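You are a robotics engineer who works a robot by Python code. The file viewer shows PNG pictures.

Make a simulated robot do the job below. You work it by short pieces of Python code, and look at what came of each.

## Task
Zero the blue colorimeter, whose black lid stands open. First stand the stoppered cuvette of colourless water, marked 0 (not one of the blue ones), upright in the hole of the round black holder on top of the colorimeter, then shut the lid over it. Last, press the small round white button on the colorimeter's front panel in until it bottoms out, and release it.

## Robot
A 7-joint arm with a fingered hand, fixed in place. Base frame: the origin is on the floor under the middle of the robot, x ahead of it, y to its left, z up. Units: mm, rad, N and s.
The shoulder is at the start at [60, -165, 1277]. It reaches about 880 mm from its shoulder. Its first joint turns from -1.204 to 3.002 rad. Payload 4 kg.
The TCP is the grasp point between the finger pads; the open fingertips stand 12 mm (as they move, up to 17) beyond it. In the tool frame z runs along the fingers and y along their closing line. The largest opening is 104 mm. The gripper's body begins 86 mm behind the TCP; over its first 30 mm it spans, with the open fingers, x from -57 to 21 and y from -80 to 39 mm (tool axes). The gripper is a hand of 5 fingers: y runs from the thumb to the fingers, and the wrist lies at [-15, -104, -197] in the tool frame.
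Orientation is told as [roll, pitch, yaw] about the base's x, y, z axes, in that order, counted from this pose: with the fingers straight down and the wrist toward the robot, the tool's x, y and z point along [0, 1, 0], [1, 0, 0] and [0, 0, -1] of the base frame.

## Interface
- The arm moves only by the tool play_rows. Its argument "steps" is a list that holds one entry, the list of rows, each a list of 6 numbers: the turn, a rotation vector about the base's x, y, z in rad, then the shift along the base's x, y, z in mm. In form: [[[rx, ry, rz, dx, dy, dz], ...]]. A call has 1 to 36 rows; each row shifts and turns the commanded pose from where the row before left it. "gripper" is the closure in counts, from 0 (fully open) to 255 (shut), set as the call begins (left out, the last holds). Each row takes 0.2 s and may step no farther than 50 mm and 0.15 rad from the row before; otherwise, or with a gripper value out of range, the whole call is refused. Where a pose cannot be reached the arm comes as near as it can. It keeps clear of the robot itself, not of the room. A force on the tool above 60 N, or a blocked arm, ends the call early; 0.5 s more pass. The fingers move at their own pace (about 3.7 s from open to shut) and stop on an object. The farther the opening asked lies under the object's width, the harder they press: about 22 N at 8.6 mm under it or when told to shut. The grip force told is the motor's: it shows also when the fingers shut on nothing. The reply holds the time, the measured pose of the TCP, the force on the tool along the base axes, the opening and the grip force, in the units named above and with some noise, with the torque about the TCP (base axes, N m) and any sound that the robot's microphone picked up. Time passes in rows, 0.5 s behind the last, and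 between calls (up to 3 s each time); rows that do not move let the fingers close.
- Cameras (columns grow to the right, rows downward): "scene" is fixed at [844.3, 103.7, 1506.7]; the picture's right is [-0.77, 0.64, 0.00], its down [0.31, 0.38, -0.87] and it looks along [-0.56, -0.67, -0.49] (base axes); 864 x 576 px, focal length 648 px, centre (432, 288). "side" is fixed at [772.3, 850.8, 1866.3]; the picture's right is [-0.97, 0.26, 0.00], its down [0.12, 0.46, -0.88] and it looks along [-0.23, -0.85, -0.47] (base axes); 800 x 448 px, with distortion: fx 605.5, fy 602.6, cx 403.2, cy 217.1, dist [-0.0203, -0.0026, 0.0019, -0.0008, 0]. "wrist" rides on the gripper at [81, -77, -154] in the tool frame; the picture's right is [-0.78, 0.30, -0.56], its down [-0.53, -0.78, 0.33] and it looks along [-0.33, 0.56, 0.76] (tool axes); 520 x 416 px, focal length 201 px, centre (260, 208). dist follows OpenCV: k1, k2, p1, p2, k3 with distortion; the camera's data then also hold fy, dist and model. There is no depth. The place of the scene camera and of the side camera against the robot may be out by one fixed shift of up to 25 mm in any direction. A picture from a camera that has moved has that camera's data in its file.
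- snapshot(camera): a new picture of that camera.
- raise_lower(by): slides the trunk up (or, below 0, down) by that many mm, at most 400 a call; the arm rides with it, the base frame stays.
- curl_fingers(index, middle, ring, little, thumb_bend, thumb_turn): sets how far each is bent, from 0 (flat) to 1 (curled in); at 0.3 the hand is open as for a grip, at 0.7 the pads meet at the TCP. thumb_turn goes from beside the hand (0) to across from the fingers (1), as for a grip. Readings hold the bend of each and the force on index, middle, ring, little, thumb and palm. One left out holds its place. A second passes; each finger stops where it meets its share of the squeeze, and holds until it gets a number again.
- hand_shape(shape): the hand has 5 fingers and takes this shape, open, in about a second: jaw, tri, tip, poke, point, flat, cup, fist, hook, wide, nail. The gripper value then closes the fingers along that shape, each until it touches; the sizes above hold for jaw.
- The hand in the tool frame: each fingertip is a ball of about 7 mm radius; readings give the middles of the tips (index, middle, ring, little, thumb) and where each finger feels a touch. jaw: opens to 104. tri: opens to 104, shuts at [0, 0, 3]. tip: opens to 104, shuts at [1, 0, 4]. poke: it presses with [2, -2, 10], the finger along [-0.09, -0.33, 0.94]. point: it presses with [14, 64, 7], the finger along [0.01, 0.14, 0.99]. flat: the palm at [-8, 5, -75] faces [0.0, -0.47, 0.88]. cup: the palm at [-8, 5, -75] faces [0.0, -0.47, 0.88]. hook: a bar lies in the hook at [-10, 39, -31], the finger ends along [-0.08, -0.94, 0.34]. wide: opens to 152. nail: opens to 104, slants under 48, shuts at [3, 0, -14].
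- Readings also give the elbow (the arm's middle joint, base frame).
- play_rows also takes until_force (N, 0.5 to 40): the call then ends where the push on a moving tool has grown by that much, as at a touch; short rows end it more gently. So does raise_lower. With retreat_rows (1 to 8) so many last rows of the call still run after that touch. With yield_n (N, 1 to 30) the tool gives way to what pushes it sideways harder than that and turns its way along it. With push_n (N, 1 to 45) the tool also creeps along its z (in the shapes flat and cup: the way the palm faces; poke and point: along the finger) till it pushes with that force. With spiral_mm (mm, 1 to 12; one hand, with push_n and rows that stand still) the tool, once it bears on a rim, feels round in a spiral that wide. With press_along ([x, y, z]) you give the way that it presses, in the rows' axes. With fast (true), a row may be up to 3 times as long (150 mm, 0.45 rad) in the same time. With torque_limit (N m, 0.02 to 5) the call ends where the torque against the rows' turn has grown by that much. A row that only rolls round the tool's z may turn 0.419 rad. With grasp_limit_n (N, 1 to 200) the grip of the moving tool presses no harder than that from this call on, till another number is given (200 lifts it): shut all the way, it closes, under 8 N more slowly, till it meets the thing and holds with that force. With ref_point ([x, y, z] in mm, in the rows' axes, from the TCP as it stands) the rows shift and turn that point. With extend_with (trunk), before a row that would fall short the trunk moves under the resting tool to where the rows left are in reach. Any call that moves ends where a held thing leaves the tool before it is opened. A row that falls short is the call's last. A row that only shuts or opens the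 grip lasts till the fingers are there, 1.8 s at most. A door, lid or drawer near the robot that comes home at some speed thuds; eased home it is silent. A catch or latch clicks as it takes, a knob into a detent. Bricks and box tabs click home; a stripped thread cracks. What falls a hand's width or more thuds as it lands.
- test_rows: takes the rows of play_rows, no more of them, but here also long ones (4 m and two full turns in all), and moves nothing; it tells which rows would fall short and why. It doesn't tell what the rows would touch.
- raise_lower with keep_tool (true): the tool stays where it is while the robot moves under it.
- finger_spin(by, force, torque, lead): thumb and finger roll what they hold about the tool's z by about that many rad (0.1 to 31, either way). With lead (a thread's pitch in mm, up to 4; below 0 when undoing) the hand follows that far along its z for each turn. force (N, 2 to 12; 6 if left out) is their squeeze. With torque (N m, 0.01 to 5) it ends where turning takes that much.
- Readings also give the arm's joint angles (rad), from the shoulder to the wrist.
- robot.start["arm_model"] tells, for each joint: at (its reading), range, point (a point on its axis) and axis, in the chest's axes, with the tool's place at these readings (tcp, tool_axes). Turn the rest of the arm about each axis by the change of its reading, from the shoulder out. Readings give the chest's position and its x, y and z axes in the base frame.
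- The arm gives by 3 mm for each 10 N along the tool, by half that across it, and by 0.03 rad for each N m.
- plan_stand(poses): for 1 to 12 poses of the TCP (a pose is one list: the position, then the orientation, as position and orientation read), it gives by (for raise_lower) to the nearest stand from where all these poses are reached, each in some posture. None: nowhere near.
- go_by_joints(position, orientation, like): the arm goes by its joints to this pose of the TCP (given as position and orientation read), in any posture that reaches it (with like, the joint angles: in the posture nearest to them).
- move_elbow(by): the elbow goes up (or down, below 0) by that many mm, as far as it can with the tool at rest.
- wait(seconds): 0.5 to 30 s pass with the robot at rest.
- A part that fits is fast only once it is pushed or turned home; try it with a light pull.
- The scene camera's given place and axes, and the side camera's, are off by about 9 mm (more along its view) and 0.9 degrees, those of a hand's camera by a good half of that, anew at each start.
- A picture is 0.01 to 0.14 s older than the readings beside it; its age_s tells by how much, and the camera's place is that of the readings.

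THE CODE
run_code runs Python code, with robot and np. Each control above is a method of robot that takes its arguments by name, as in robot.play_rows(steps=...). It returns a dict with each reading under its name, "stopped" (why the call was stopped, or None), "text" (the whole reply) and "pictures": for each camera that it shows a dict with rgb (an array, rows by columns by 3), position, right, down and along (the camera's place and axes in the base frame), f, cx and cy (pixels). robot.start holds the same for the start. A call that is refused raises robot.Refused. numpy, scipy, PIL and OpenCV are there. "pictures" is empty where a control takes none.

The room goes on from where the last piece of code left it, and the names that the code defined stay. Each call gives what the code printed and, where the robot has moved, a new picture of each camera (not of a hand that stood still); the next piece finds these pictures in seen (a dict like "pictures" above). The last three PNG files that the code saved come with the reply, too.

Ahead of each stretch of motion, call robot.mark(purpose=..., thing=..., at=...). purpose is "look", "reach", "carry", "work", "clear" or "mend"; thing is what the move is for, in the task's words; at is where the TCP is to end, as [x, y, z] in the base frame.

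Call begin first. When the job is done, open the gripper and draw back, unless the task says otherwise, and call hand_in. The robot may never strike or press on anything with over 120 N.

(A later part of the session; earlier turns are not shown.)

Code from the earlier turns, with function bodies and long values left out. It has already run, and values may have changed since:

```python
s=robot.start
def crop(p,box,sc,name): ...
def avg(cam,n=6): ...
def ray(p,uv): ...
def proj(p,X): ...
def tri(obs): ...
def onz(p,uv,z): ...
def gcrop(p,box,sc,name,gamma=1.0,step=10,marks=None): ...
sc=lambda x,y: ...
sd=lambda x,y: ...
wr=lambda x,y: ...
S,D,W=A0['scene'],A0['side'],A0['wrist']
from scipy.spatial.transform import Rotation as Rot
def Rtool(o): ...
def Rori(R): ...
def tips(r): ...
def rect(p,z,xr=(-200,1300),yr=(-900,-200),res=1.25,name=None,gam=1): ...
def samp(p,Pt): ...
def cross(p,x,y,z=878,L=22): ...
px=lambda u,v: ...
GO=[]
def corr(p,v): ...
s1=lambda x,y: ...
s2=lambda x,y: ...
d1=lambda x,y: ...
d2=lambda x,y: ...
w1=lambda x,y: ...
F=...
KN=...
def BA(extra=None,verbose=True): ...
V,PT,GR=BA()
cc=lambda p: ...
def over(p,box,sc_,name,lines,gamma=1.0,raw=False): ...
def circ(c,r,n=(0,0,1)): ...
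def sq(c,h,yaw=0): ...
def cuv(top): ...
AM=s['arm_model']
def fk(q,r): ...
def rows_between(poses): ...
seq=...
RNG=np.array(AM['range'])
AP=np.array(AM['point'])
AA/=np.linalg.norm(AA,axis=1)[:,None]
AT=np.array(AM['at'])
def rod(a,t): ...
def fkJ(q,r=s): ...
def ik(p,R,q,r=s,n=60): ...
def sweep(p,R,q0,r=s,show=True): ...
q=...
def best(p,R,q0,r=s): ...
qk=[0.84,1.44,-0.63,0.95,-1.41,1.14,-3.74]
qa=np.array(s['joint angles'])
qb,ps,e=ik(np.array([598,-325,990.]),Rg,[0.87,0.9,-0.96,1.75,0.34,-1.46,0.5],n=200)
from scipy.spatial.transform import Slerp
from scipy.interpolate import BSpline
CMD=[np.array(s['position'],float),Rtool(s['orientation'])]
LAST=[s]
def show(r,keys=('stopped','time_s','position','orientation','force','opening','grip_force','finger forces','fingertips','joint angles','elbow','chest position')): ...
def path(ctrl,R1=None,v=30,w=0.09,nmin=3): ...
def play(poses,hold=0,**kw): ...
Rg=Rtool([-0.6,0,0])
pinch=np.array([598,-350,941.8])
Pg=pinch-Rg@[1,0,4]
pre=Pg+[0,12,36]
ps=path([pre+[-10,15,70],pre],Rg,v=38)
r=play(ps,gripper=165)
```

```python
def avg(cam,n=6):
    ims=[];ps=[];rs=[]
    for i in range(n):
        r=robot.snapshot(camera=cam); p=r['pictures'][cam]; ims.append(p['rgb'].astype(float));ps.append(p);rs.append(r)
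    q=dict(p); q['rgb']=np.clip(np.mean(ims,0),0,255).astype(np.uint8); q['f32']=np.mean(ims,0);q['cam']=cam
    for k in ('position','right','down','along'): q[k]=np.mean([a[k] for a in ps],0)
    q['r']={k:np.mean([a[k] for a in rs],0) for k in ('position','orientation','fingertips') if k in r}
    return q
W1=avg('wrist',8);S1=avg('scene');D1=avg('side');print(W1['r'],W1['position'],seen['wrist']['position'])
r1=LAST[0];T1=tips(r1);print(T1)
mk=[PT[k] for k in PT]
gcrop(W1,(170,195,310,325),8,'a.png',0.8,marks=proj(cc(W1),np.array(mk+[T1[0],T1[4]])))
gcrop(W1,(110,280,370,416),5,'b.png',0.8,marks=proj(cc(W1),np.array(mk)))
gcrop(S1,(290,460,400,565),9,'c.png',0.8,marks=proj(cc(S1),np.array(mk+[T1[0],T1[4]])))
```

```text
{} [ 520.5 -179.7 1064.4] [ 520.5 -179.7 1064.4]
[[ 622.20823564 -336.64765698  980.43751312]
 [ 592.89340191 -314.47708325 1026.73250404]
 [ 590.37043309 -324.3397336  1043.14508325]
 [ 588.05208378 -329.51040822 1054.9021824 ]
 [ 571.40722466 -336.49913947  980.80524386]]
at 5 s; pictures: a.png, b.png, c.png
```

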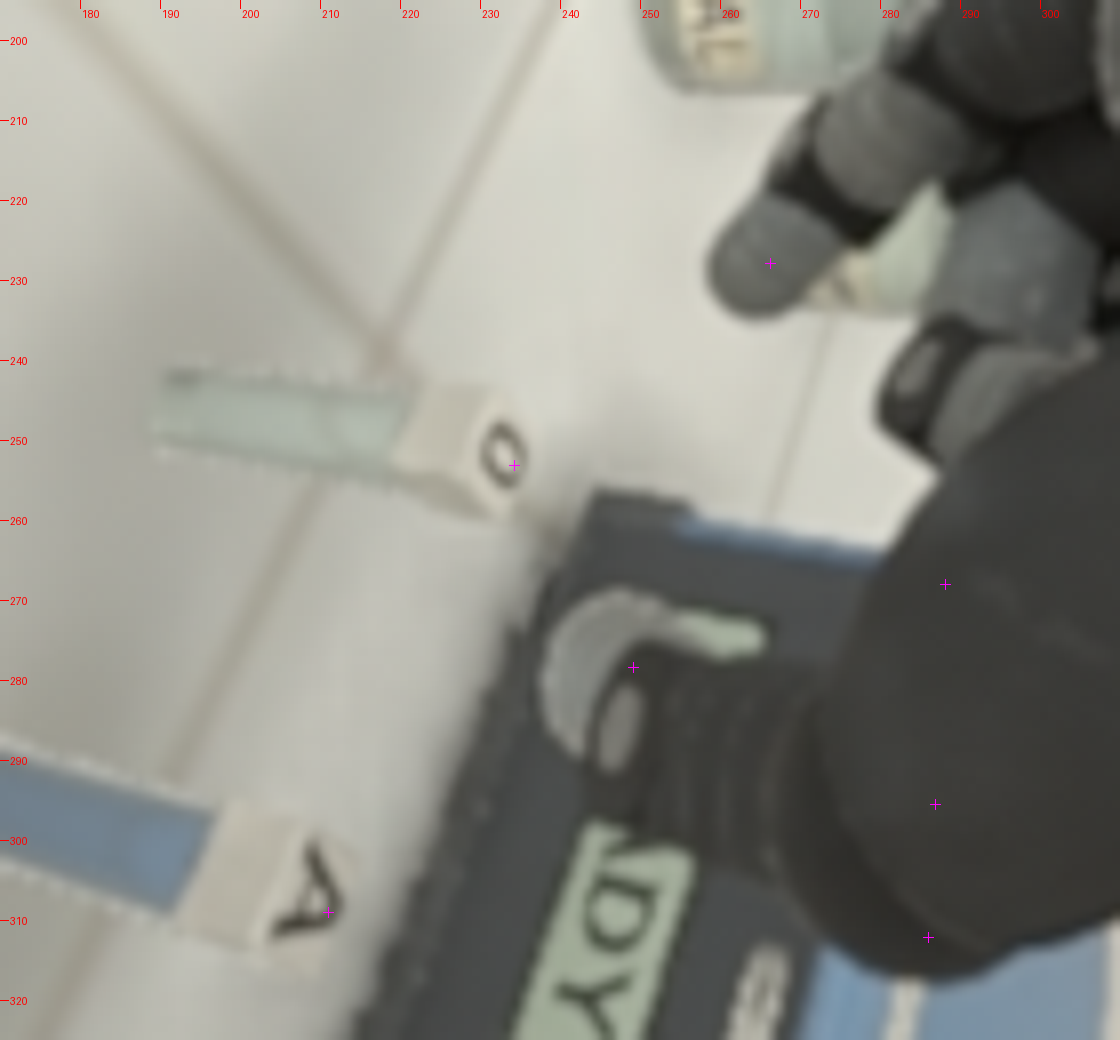

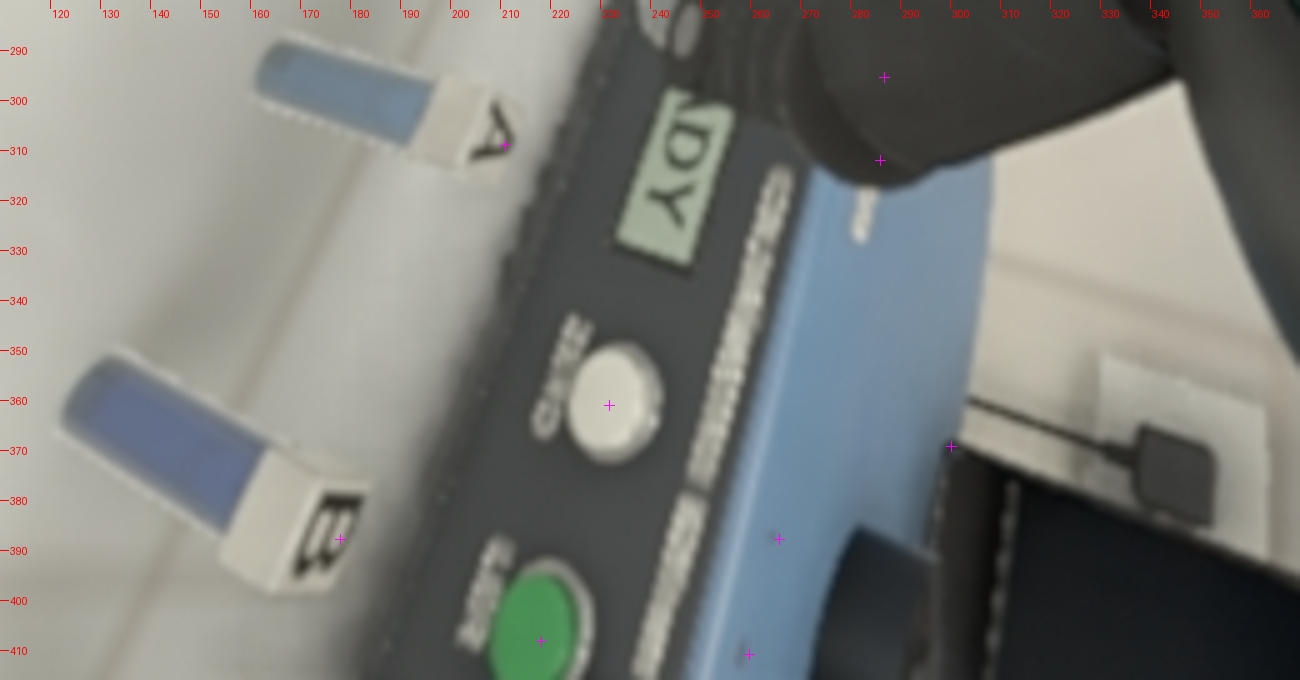

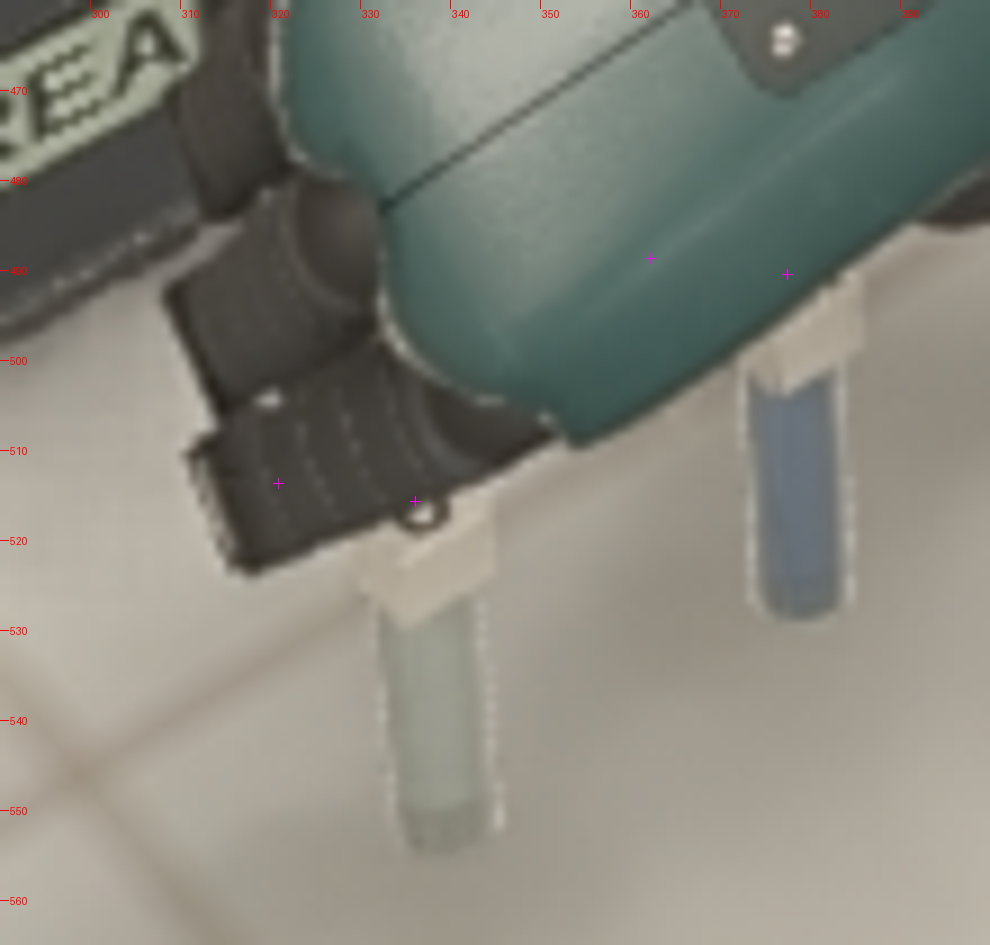

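```python
a1=lambda x,y:(170+x/8,195+y/8);b1=lambda x,y:(110+x/5,280+y/5)
F['0top'].append((W1,a1(503,455)));F['Atop'].append((W1,a1(313,900)));F['Btop'].append((W1,b1(329,535)))
F['white'].append((W1,b1(607,404)));F['green'].append((W1,b1(530,637)));F['spot2'].append((W1,b1(775,537)));F['spot1'].append((W1,b1(743,654)))
F['lidBL'].append((W1,b1(946,447)))
KN+= [(W1,a1(759,267),T1[0],0.6),(W1,a1(617,665),T1[4],1.2)]
Wc=cc(W1)
for ij in [(4,0),(5,0)]:
    x,y,q=cross(Wc,GR[0]+ij[0]*GR[4],GR[1]-2,GR[2],L=16);print(x,y,q);GO.append(('wrist',W1,ij,q))
V,PT,GR=BA()
top=PT['0top']+[0.3,0.8,0]
def cuv(top,R=np.eye(3)):
    top=np.array(top,float);z=np.zeros(3)
    return [top+L@R.T for L in [sq(z,6.5),sq(z-[0,0,11],6.5),circ(z-[0,0,56],6.2),circ(z-[0,0,11],6.2)]]
over(W1,(170,195,310,325),8,'a.png',cuv(top)+cuv(PT['Atop']+[0.3,0.8,0]),1.0)
over(S,(315,480,395,565),12,'b.png',cuv(top)+cuv(PT['Atop']+[0.3,0.8,0]),1.0);
```

```text
628.3557440480536 -383.82759003553576 [217.75507118 238.94074196]
793.4938461721223 -384.82759003553576 [256.15558245 161.18899189]
cost 23.12700401092732 246
[[ -5.1  -2.2  19.4   0.9  12.3   3.9   0.6]
 [  2.7  -5.    2.3  -1.9  -5.6   3.4  -2. ]
 [  3.1  -0.6   8.3   7.4 -12.2  -6.3   0.9]]
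[-3.600e+00 -8.400e+00 -1.100e+00 -2.660e+01 -3.853e+02  8.901e+02
  5.000e-01  1.637e+02  1.631e+02] [1.8 2.2 0.8 2.7 0.5 0.9]
0top [ 598.4 -349.3  947.1] [0.6 1.1 0.8]
Atop [ 543.8 -349.3  947.1] [0.6 1.  0.8]
Btop [ 489.2 -349.5  947.2] [0.6 1.  0.8]
Ctop [ 434.7 -349.5  947.3] [0.7 1.1 0.9]
white [ 510.4 -442.   937.6] [0.6 1.4 1. ]
green [ 470.5 -443.   937.4] [0.7 1.3 1. ]
label [ 581.4 -478.6  975. ] [0.8 1.3 0.8]
spot1 [ 480.8 -461.8  975.1] [0.7 1.2 0.7]
spot2 [ 499.7 -464.8  975.2] [0.6 1.2 0.7]
spot3 [ 599.4 -465.5  974.9] [0.7 1.3 0.8]
cornerL [ 633.2 -452.4  971.9] [1.1 2.4 2.1]
cornerR [ 404.5 -452.2  971.9] [2.  2.7 2.1]
hole [ 478.9 -538.7  996.2] [1.9 3.6 2.7]
lidTL [ 525.6 -584.9 1084.5] [1.8 3.4 1.8]
lidTR [ 431.5 -584.6 1084.4] [1.3 2.4 1.8]
lidBL [ 526.4 -602.4  980.9] [1.2 2.7 1.4]
lidBR [ 430.6 -603.5  980.9] [1.4 2.2 1.4]
lidbackL [ 528.1 -647.8 1096.8] [1.9 4.  1.9]
lidbackR [ 432.2 -648.6 1096.8] [1.5 2.7 1.9]
scene [ 0. -0.]
scene [0.3 0.4]
side [ 0.1 -0.2]
side [-0.1 -0. ]
wrist [0.1 0.6]
wrist [ 0.3 -0.2]
wrist [0.6 0.5]
at 5 s; pictures: a.png, b.png
```

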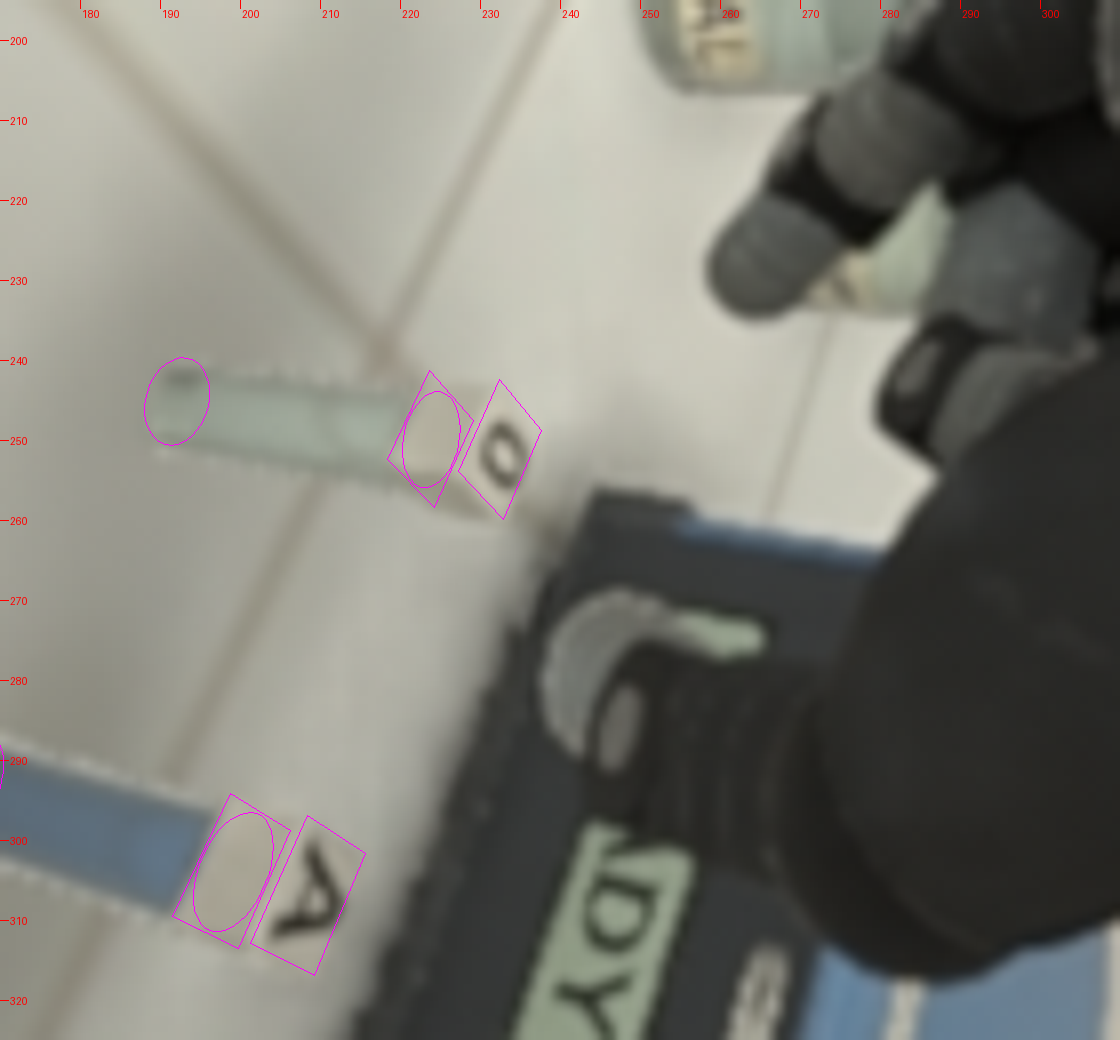

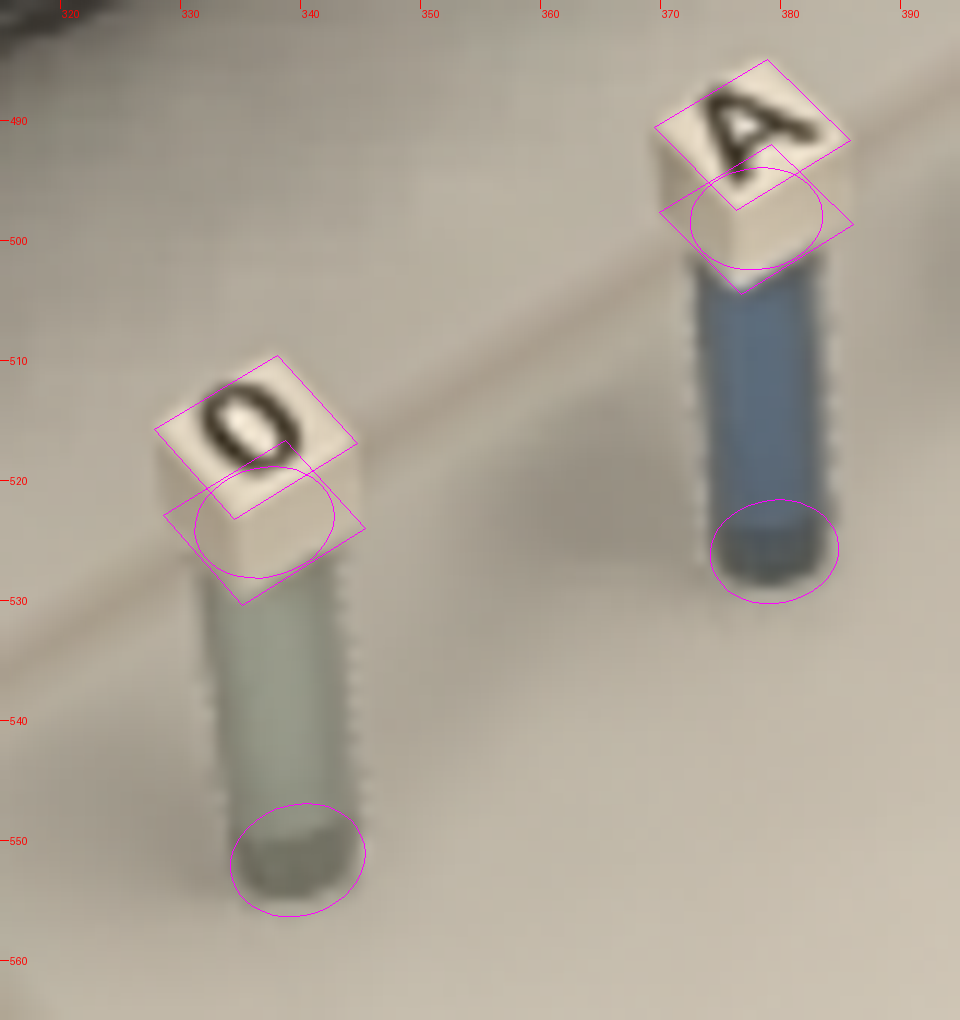

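```python
pinch=np.array([598.6,-348.7,941.6]);Pg=pinch-Rg@[-0.2,-0.2,3.7]
robot.mark(purpose='reach',thing='cuvette of colourless water marked 0',at=[float(x) for x in Pg])
CMD[0]=np.array(r1['position'])
r=play(path([Pg+[0,2,14],Pg],v=12),hold=1,gripper=185);show(r)
T2=tips(r);print(T2[[0,4]],T2[[0,4]].mean(0))
W2=avg('wrist',6);r2=r
over(W2,(195,200,305,295),10,'a.png',cuv(top)+[circ(T2[i],7,T2[i]-W2['position']) for i in (0,4)],0.9);
```

```text
cmd [ 598.8 -346.4  944.5] [-0.6  0.   0. ]
stopped None
time_s 6.5
position [599.5, -346.7, 943.1]
orientation [-0.599, -0.002, 0.001]
force [0.8, -0.4, 0.5]
opening 27.1
grip_force 0.0
finger forces [0.0, 0.0, 0.1, 0.0, 0.1, 0.1]
fingertips [[0.3, 21.5, 4.1], [-8.2, -4.0, -47.0], [-24.9, -6.8, -55.8], [-36.5, -8.8, -61.8], [0.2, -22.1, 2.8]]
joint angles [0.923, 0.951, -1.168, 1.693, -2.803, 1.325, -2.508]
elbow [236.0, -430.2, 1152.0]
chest position [3.5, -4.7, 1276.5]
  * joints allow a turn about the tool's z of [2.793, -0.349]
[[ 621.00912079 -348.74237106  939.58767266]
 [ 577.40631932 -348.13560162  940.63052194]] [ 599.20772005 -348.43898634  940.1090973 ]
at 7 s; pictures: scene, wrist, side, a.png
```

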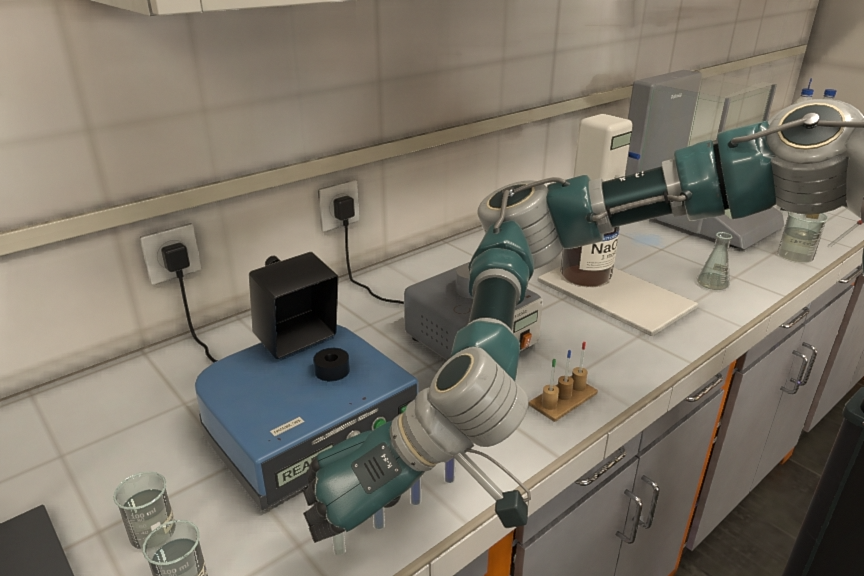

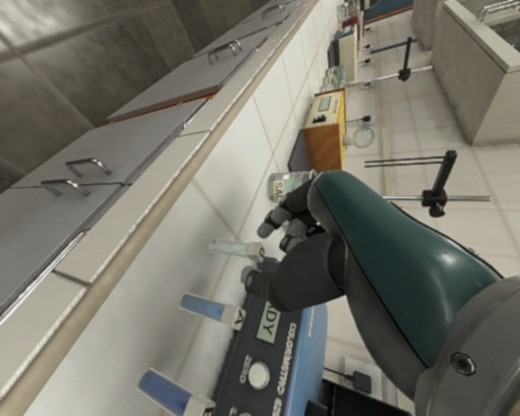

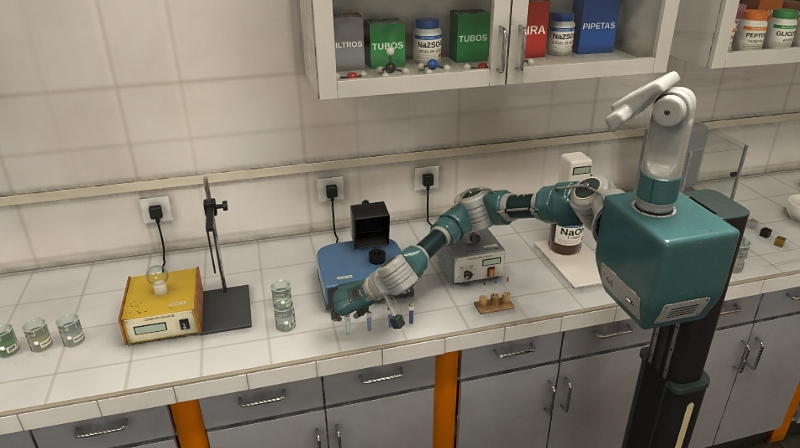

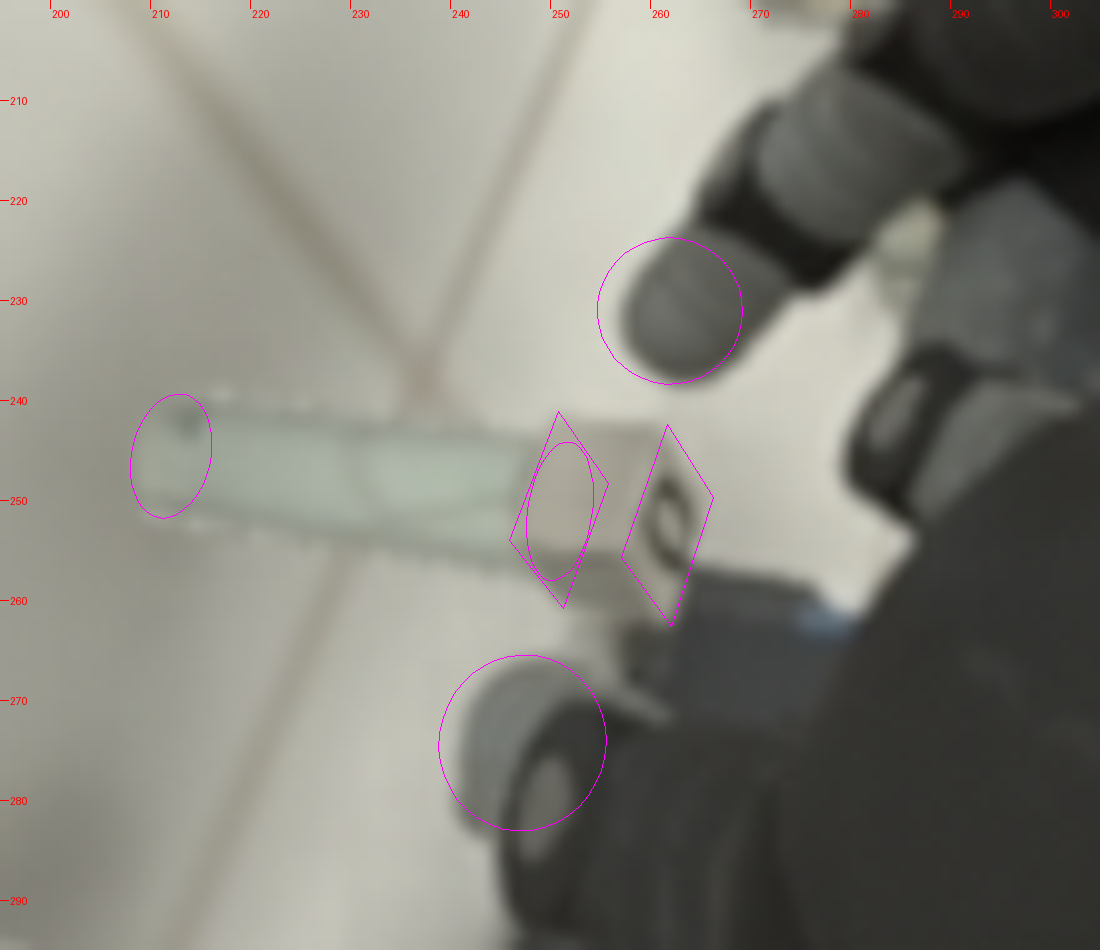

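```python
r=robot.play_rows(steps=[[[0.]*6]*2],gripper=255,grasp_limit_n=9);LAST[0]=r;show(r)
T3=tips(r);print(T3[[0,4]],T3[[0,4]].mean(0));r3=r
W3=avg('wrist',6)
over(W3,(195,200,305,295),10,'a.png',cuv(top)+[circ(T3[i],7,T3[i]-W3['position']) for i in (0,4)],0.9);
```

```text
stopped None
time_s 8.2
position [599.5, -346.5, 943.2]
orientation [-0.599, -0.002, 0.001]
force [0.5, -0.4, 0.9]
opening 6.7
grip_force 9.1
finger forces [9.0, 0.0, 0.0, 0.1, 9.0, 0.1]
fingertips [[1.2, 12.1, 3.6], [-8.1, -3.4, -52.6], [-24.7, -6.7, -60.9], [-36.5, -7.5, -66.6], [-0.2, -12.2, 2.6]]
joint angles [0.923, 0.951, -1.168, 1.693, -2.803, 1.325, -2.508]
elbow [236.0, -430.2, 1152.0]
chest position [3.4, -4.6, 1276.5]
  * mean force [0.03, 0.15, 0.14]
  * touch [[0.7, 7.6, 4.2], None, None, None, [0.9, -6.1, 2.6]]
  * joints allow a turn about the tool's z of [2.793, -0.349]
[[ 611.60830804 -347.52655307  939.57438762]
 [ 587.30573075 -348.14329888  941.14102786]] [ 599.4570194  -347.83492598  940.35770774]
at 8 s; pictures: scene, wrist, side, a.png
```

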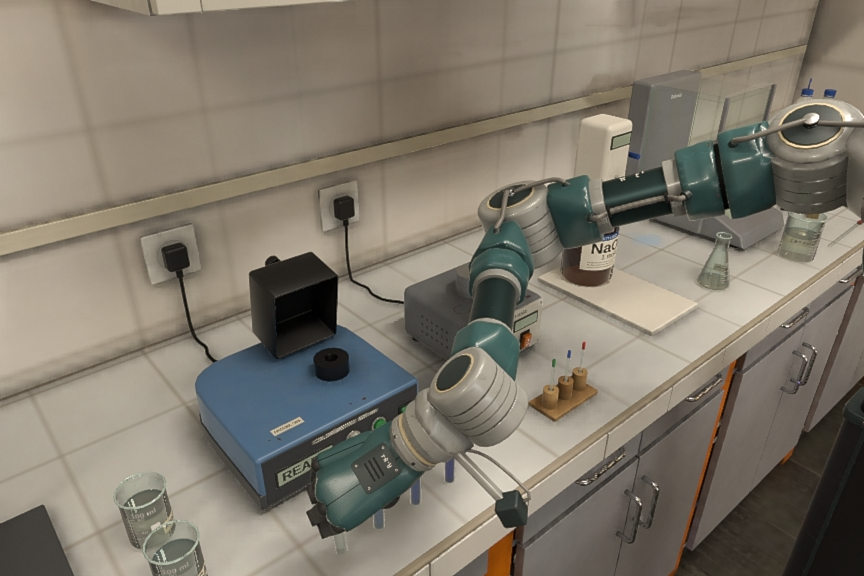

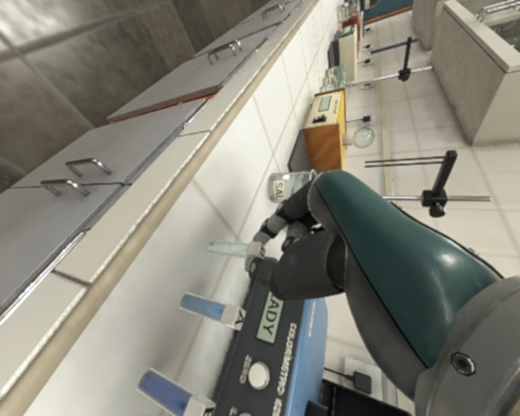

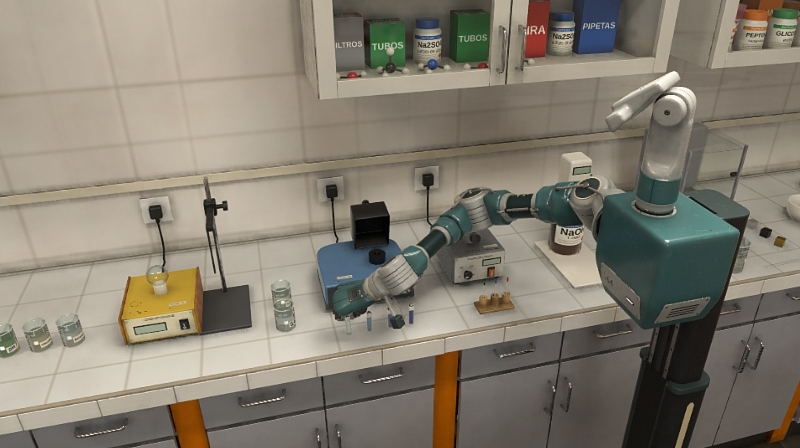

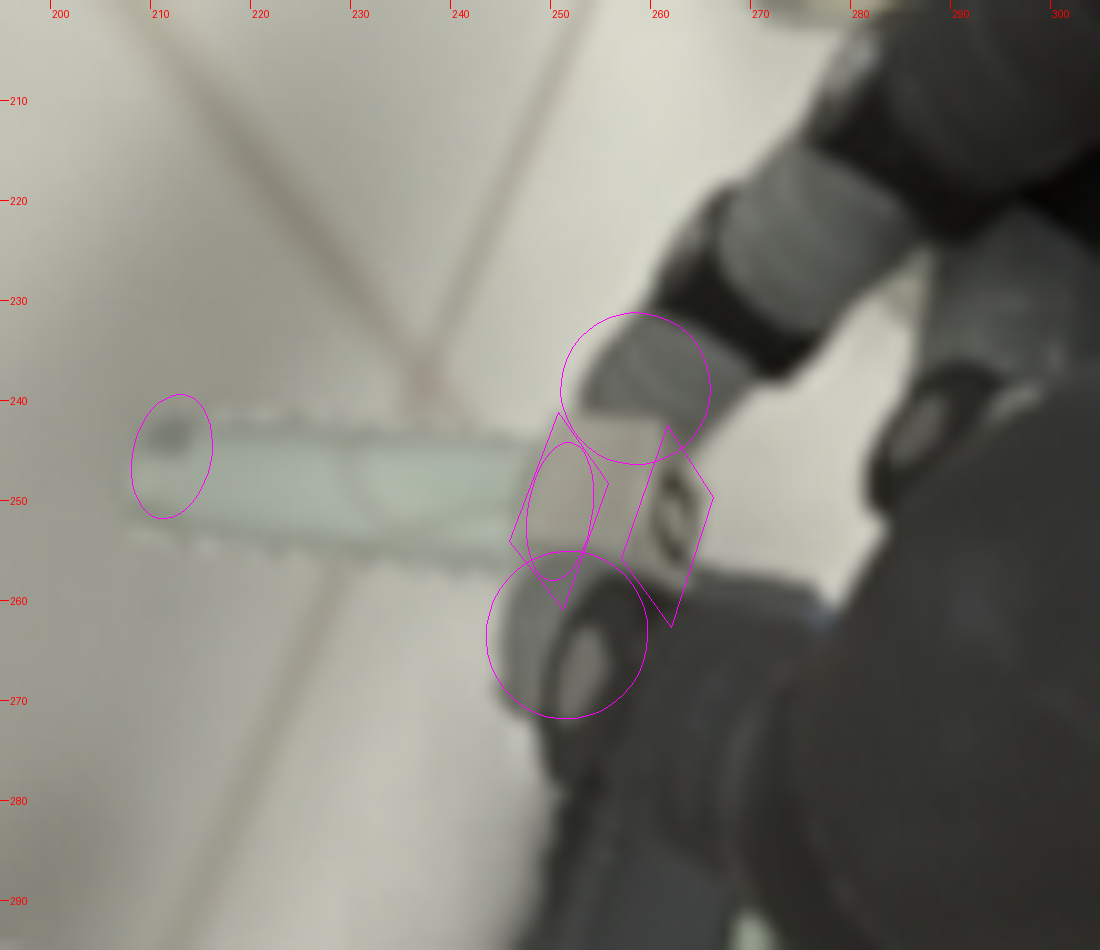

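```python
H=PT['hole'].copy();hov=H+[0.5,1.5,65]
robot.mark(purpose='carry',thing='cuvette marked 0 to the hole of the round black holder',at=[float(H[0]),float(H[1]+1.5),1028.0])
CMD[0]=np.array(r3['position'])
ps=path([CMD[0]+[0,0,50],CMD[0]+[-5,-10,135],hov+[15,25,18],hov],v=32)
print(len(ps),np.array([p for p,_ in ps]).round())
print(robot.test_rows(steps=[rows_between(ps)])['text'])
r=play(ps,hold=1);show(r);r4=r;T4=tips(r)
W4=avg('wrist',8);S4=avg('scene',8);D4=avg('side',8)
top4=np.array(r['position'])+(top-np.array(r3['position']))
mod=cuv(top4)+[circ(H,8.8),circ(H,23.3),circ(H-[0,0,21.2],23.3)]
over(W4,(150,200,290,300),8,'a.png',mod,0.6);over(S4,(295,290,375,390),11,'b.png',mod,0.6);over(D4,(350,215,405,270),16,'c.png',mod,0.6);
```

```text
17 [[ 600. -346.  943.]
 [ 599. -347.  947.]
 [ 599. -347.  958.]
 [ 599. -347.  974.]
 [ 599. -348.  995.]
 [ 598. -350. 1020.]
 [ 595. -355. 1048.]
 [ 583. -374. 1067.]
 [ 567. -399. 1076.]
 [ 551. -425. 1078.]
 [ 534. -450. 1079.]
 [ 519. -474. 1078.]
 [ 506. -495. 1075.]
 [ 494. -513. 1072.]
 [ 486. -526. 1067.]
 [ 481. -534. 1063.]
 [ 479. -537. 1061.]]
every row is in reach
fingertips at the last pose, as now bent (base frame): [[491.0, -539.0, 1058.0], [475.0, -514.0, 1110.0], [472.0, -524.0, 1126.0], [472.0, -530.0, 1137.0], [467.0, -539.0, 1059.0]]
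cmd [ 479.4 -537.2 1061.2] [-0.6  0.   0. ]
stopped None
time_s 11.8
position [479.0, -537.4, 1062.2]
orientation [-0.599, -0.002, 0.002]
force [-0.5, -0.2, 0.3]
opening 8.0
grip_force 9.5
finger forces [9.1, 0.0, 0.1, 0.0, 8.9, 0.1]
fingertips [[0.9, 10.7, 3.4], [-8.0, -2.3, -59.0], [-24.6, -5.0, -64.9], [-36.4, -5.2, -70.9], [-0.2, -12.2, 2.6]]
joint angles [0.927, 1.628, -1.082, 1.911, -2.4, 0.995, -2.745]
elbow [63.6, -505.3, 1289.0]
chest position [2.2, -5.9, 1278.3]
  * touch [[0.7, 6.1, 4.1], None, None, None, [1.2, -6.3, 3.7]]
  * joints allow a turn about the tool's z of [5.934, -0.175]
at 12 s; pictures: scene, wrist, side, a.png, b.png, c.png
```

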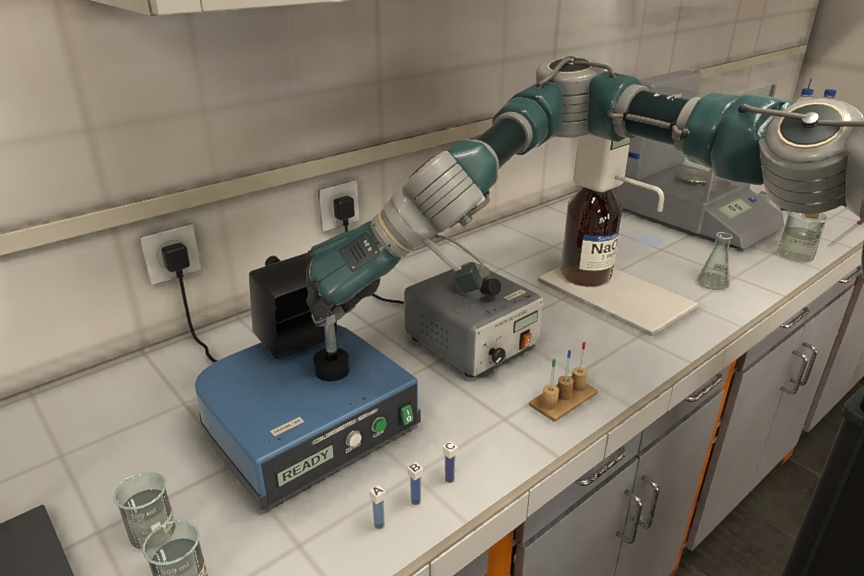

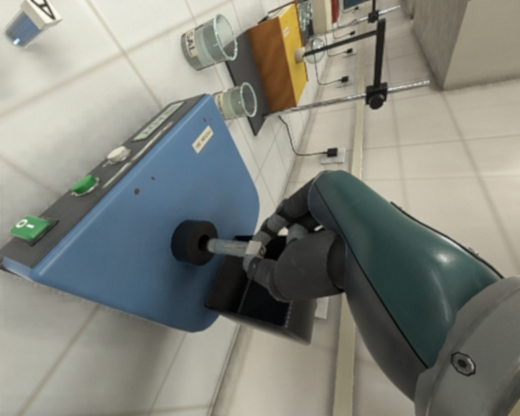

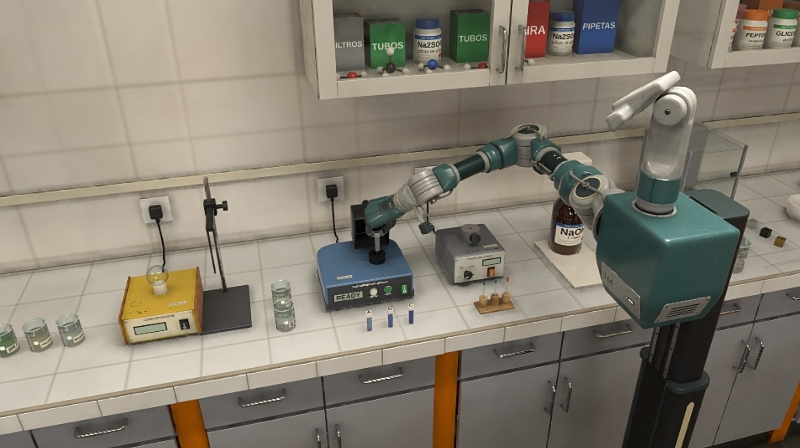

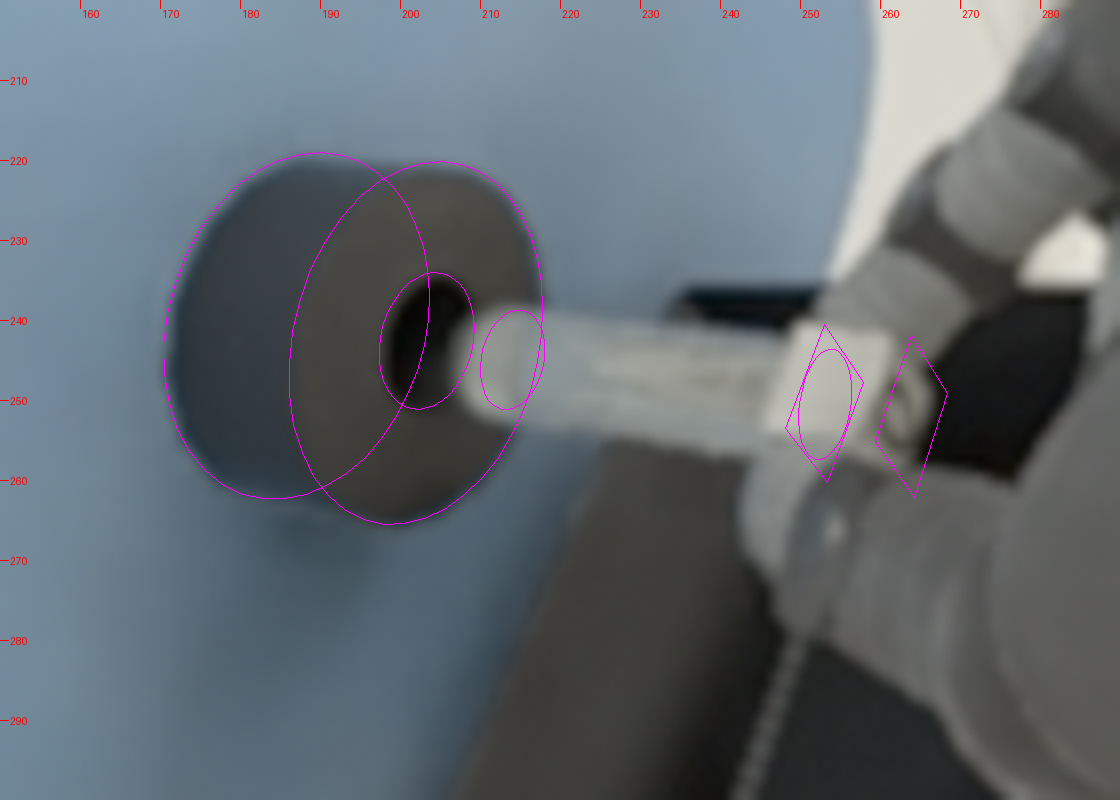

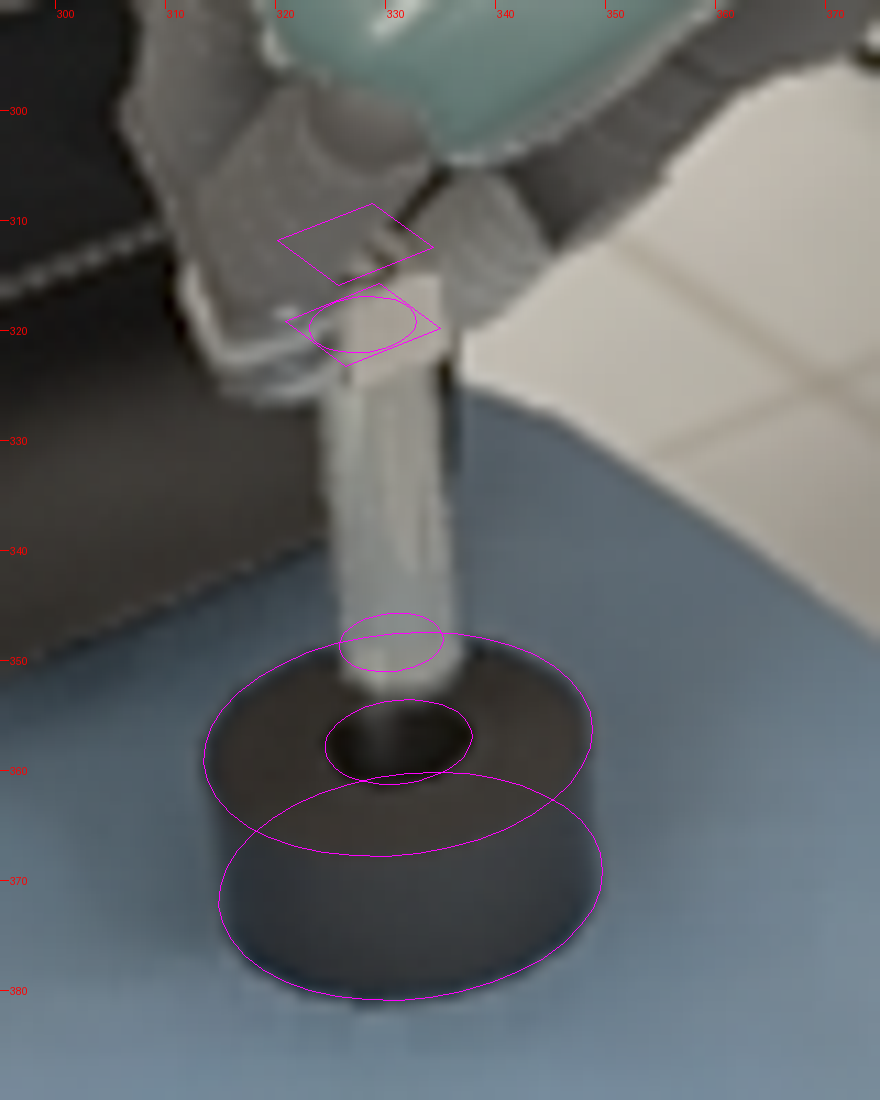

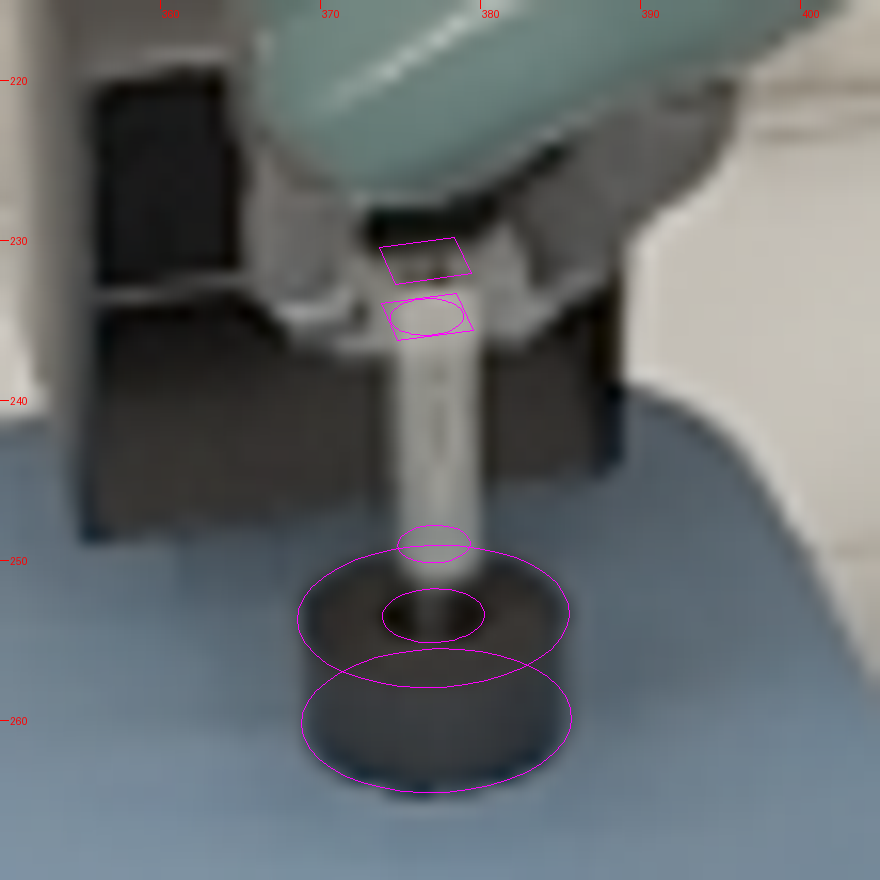

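```python
Wc,Sc,Dc=cc(W4),cc(S4),cc(D4)
bot=tri([(Wc,(150+492/8,200+362/8)),(Sc,(295+403/11,290+662/11)),(Dc,(350+440/16,215+560/16))])
hol=tri([(Wc,(150+428/8,200+344/8)),(Sc,(295+399/11,290+743/11)),(Dc,(350+433/16,215+616/16))])
tp=tri([(Wc,(150+903/8,200+408/8)),(Sc,(295+368/11,290+258/11)),(Dc,(350+427/16,215+268/16))])
print(bot,hol,tp)
mod=[circ(bot[0],7),circ(bot[0]+(tp[0]-bot[0])*0.8,7),circ(hol[0],8.6),circ(hol[0],23)]
over(W4,(150,200,290,300),8,'a.png',mod,0.6);over(S4,(295,290,375,390),11,'b.png',mod,0.6)
gcrop(W4,(0,80,330,360),4,'c.png',0.6,step=20,marks=proj(Wc,np.array([PT[k] for k in PT])))
```

```text
(array([ 477.3, -538.9, 1007.2]), [0.2, 0.2, 0.1]) (array([ 478.7, -539.2,  995.8]), [0.1, 0.2, 0.1]) (array([ 478.2, -537.3, 1065.5]), [0.1, 0.4, 0.3])
at 12 s; pictures: a.png, b.png, c.png
```

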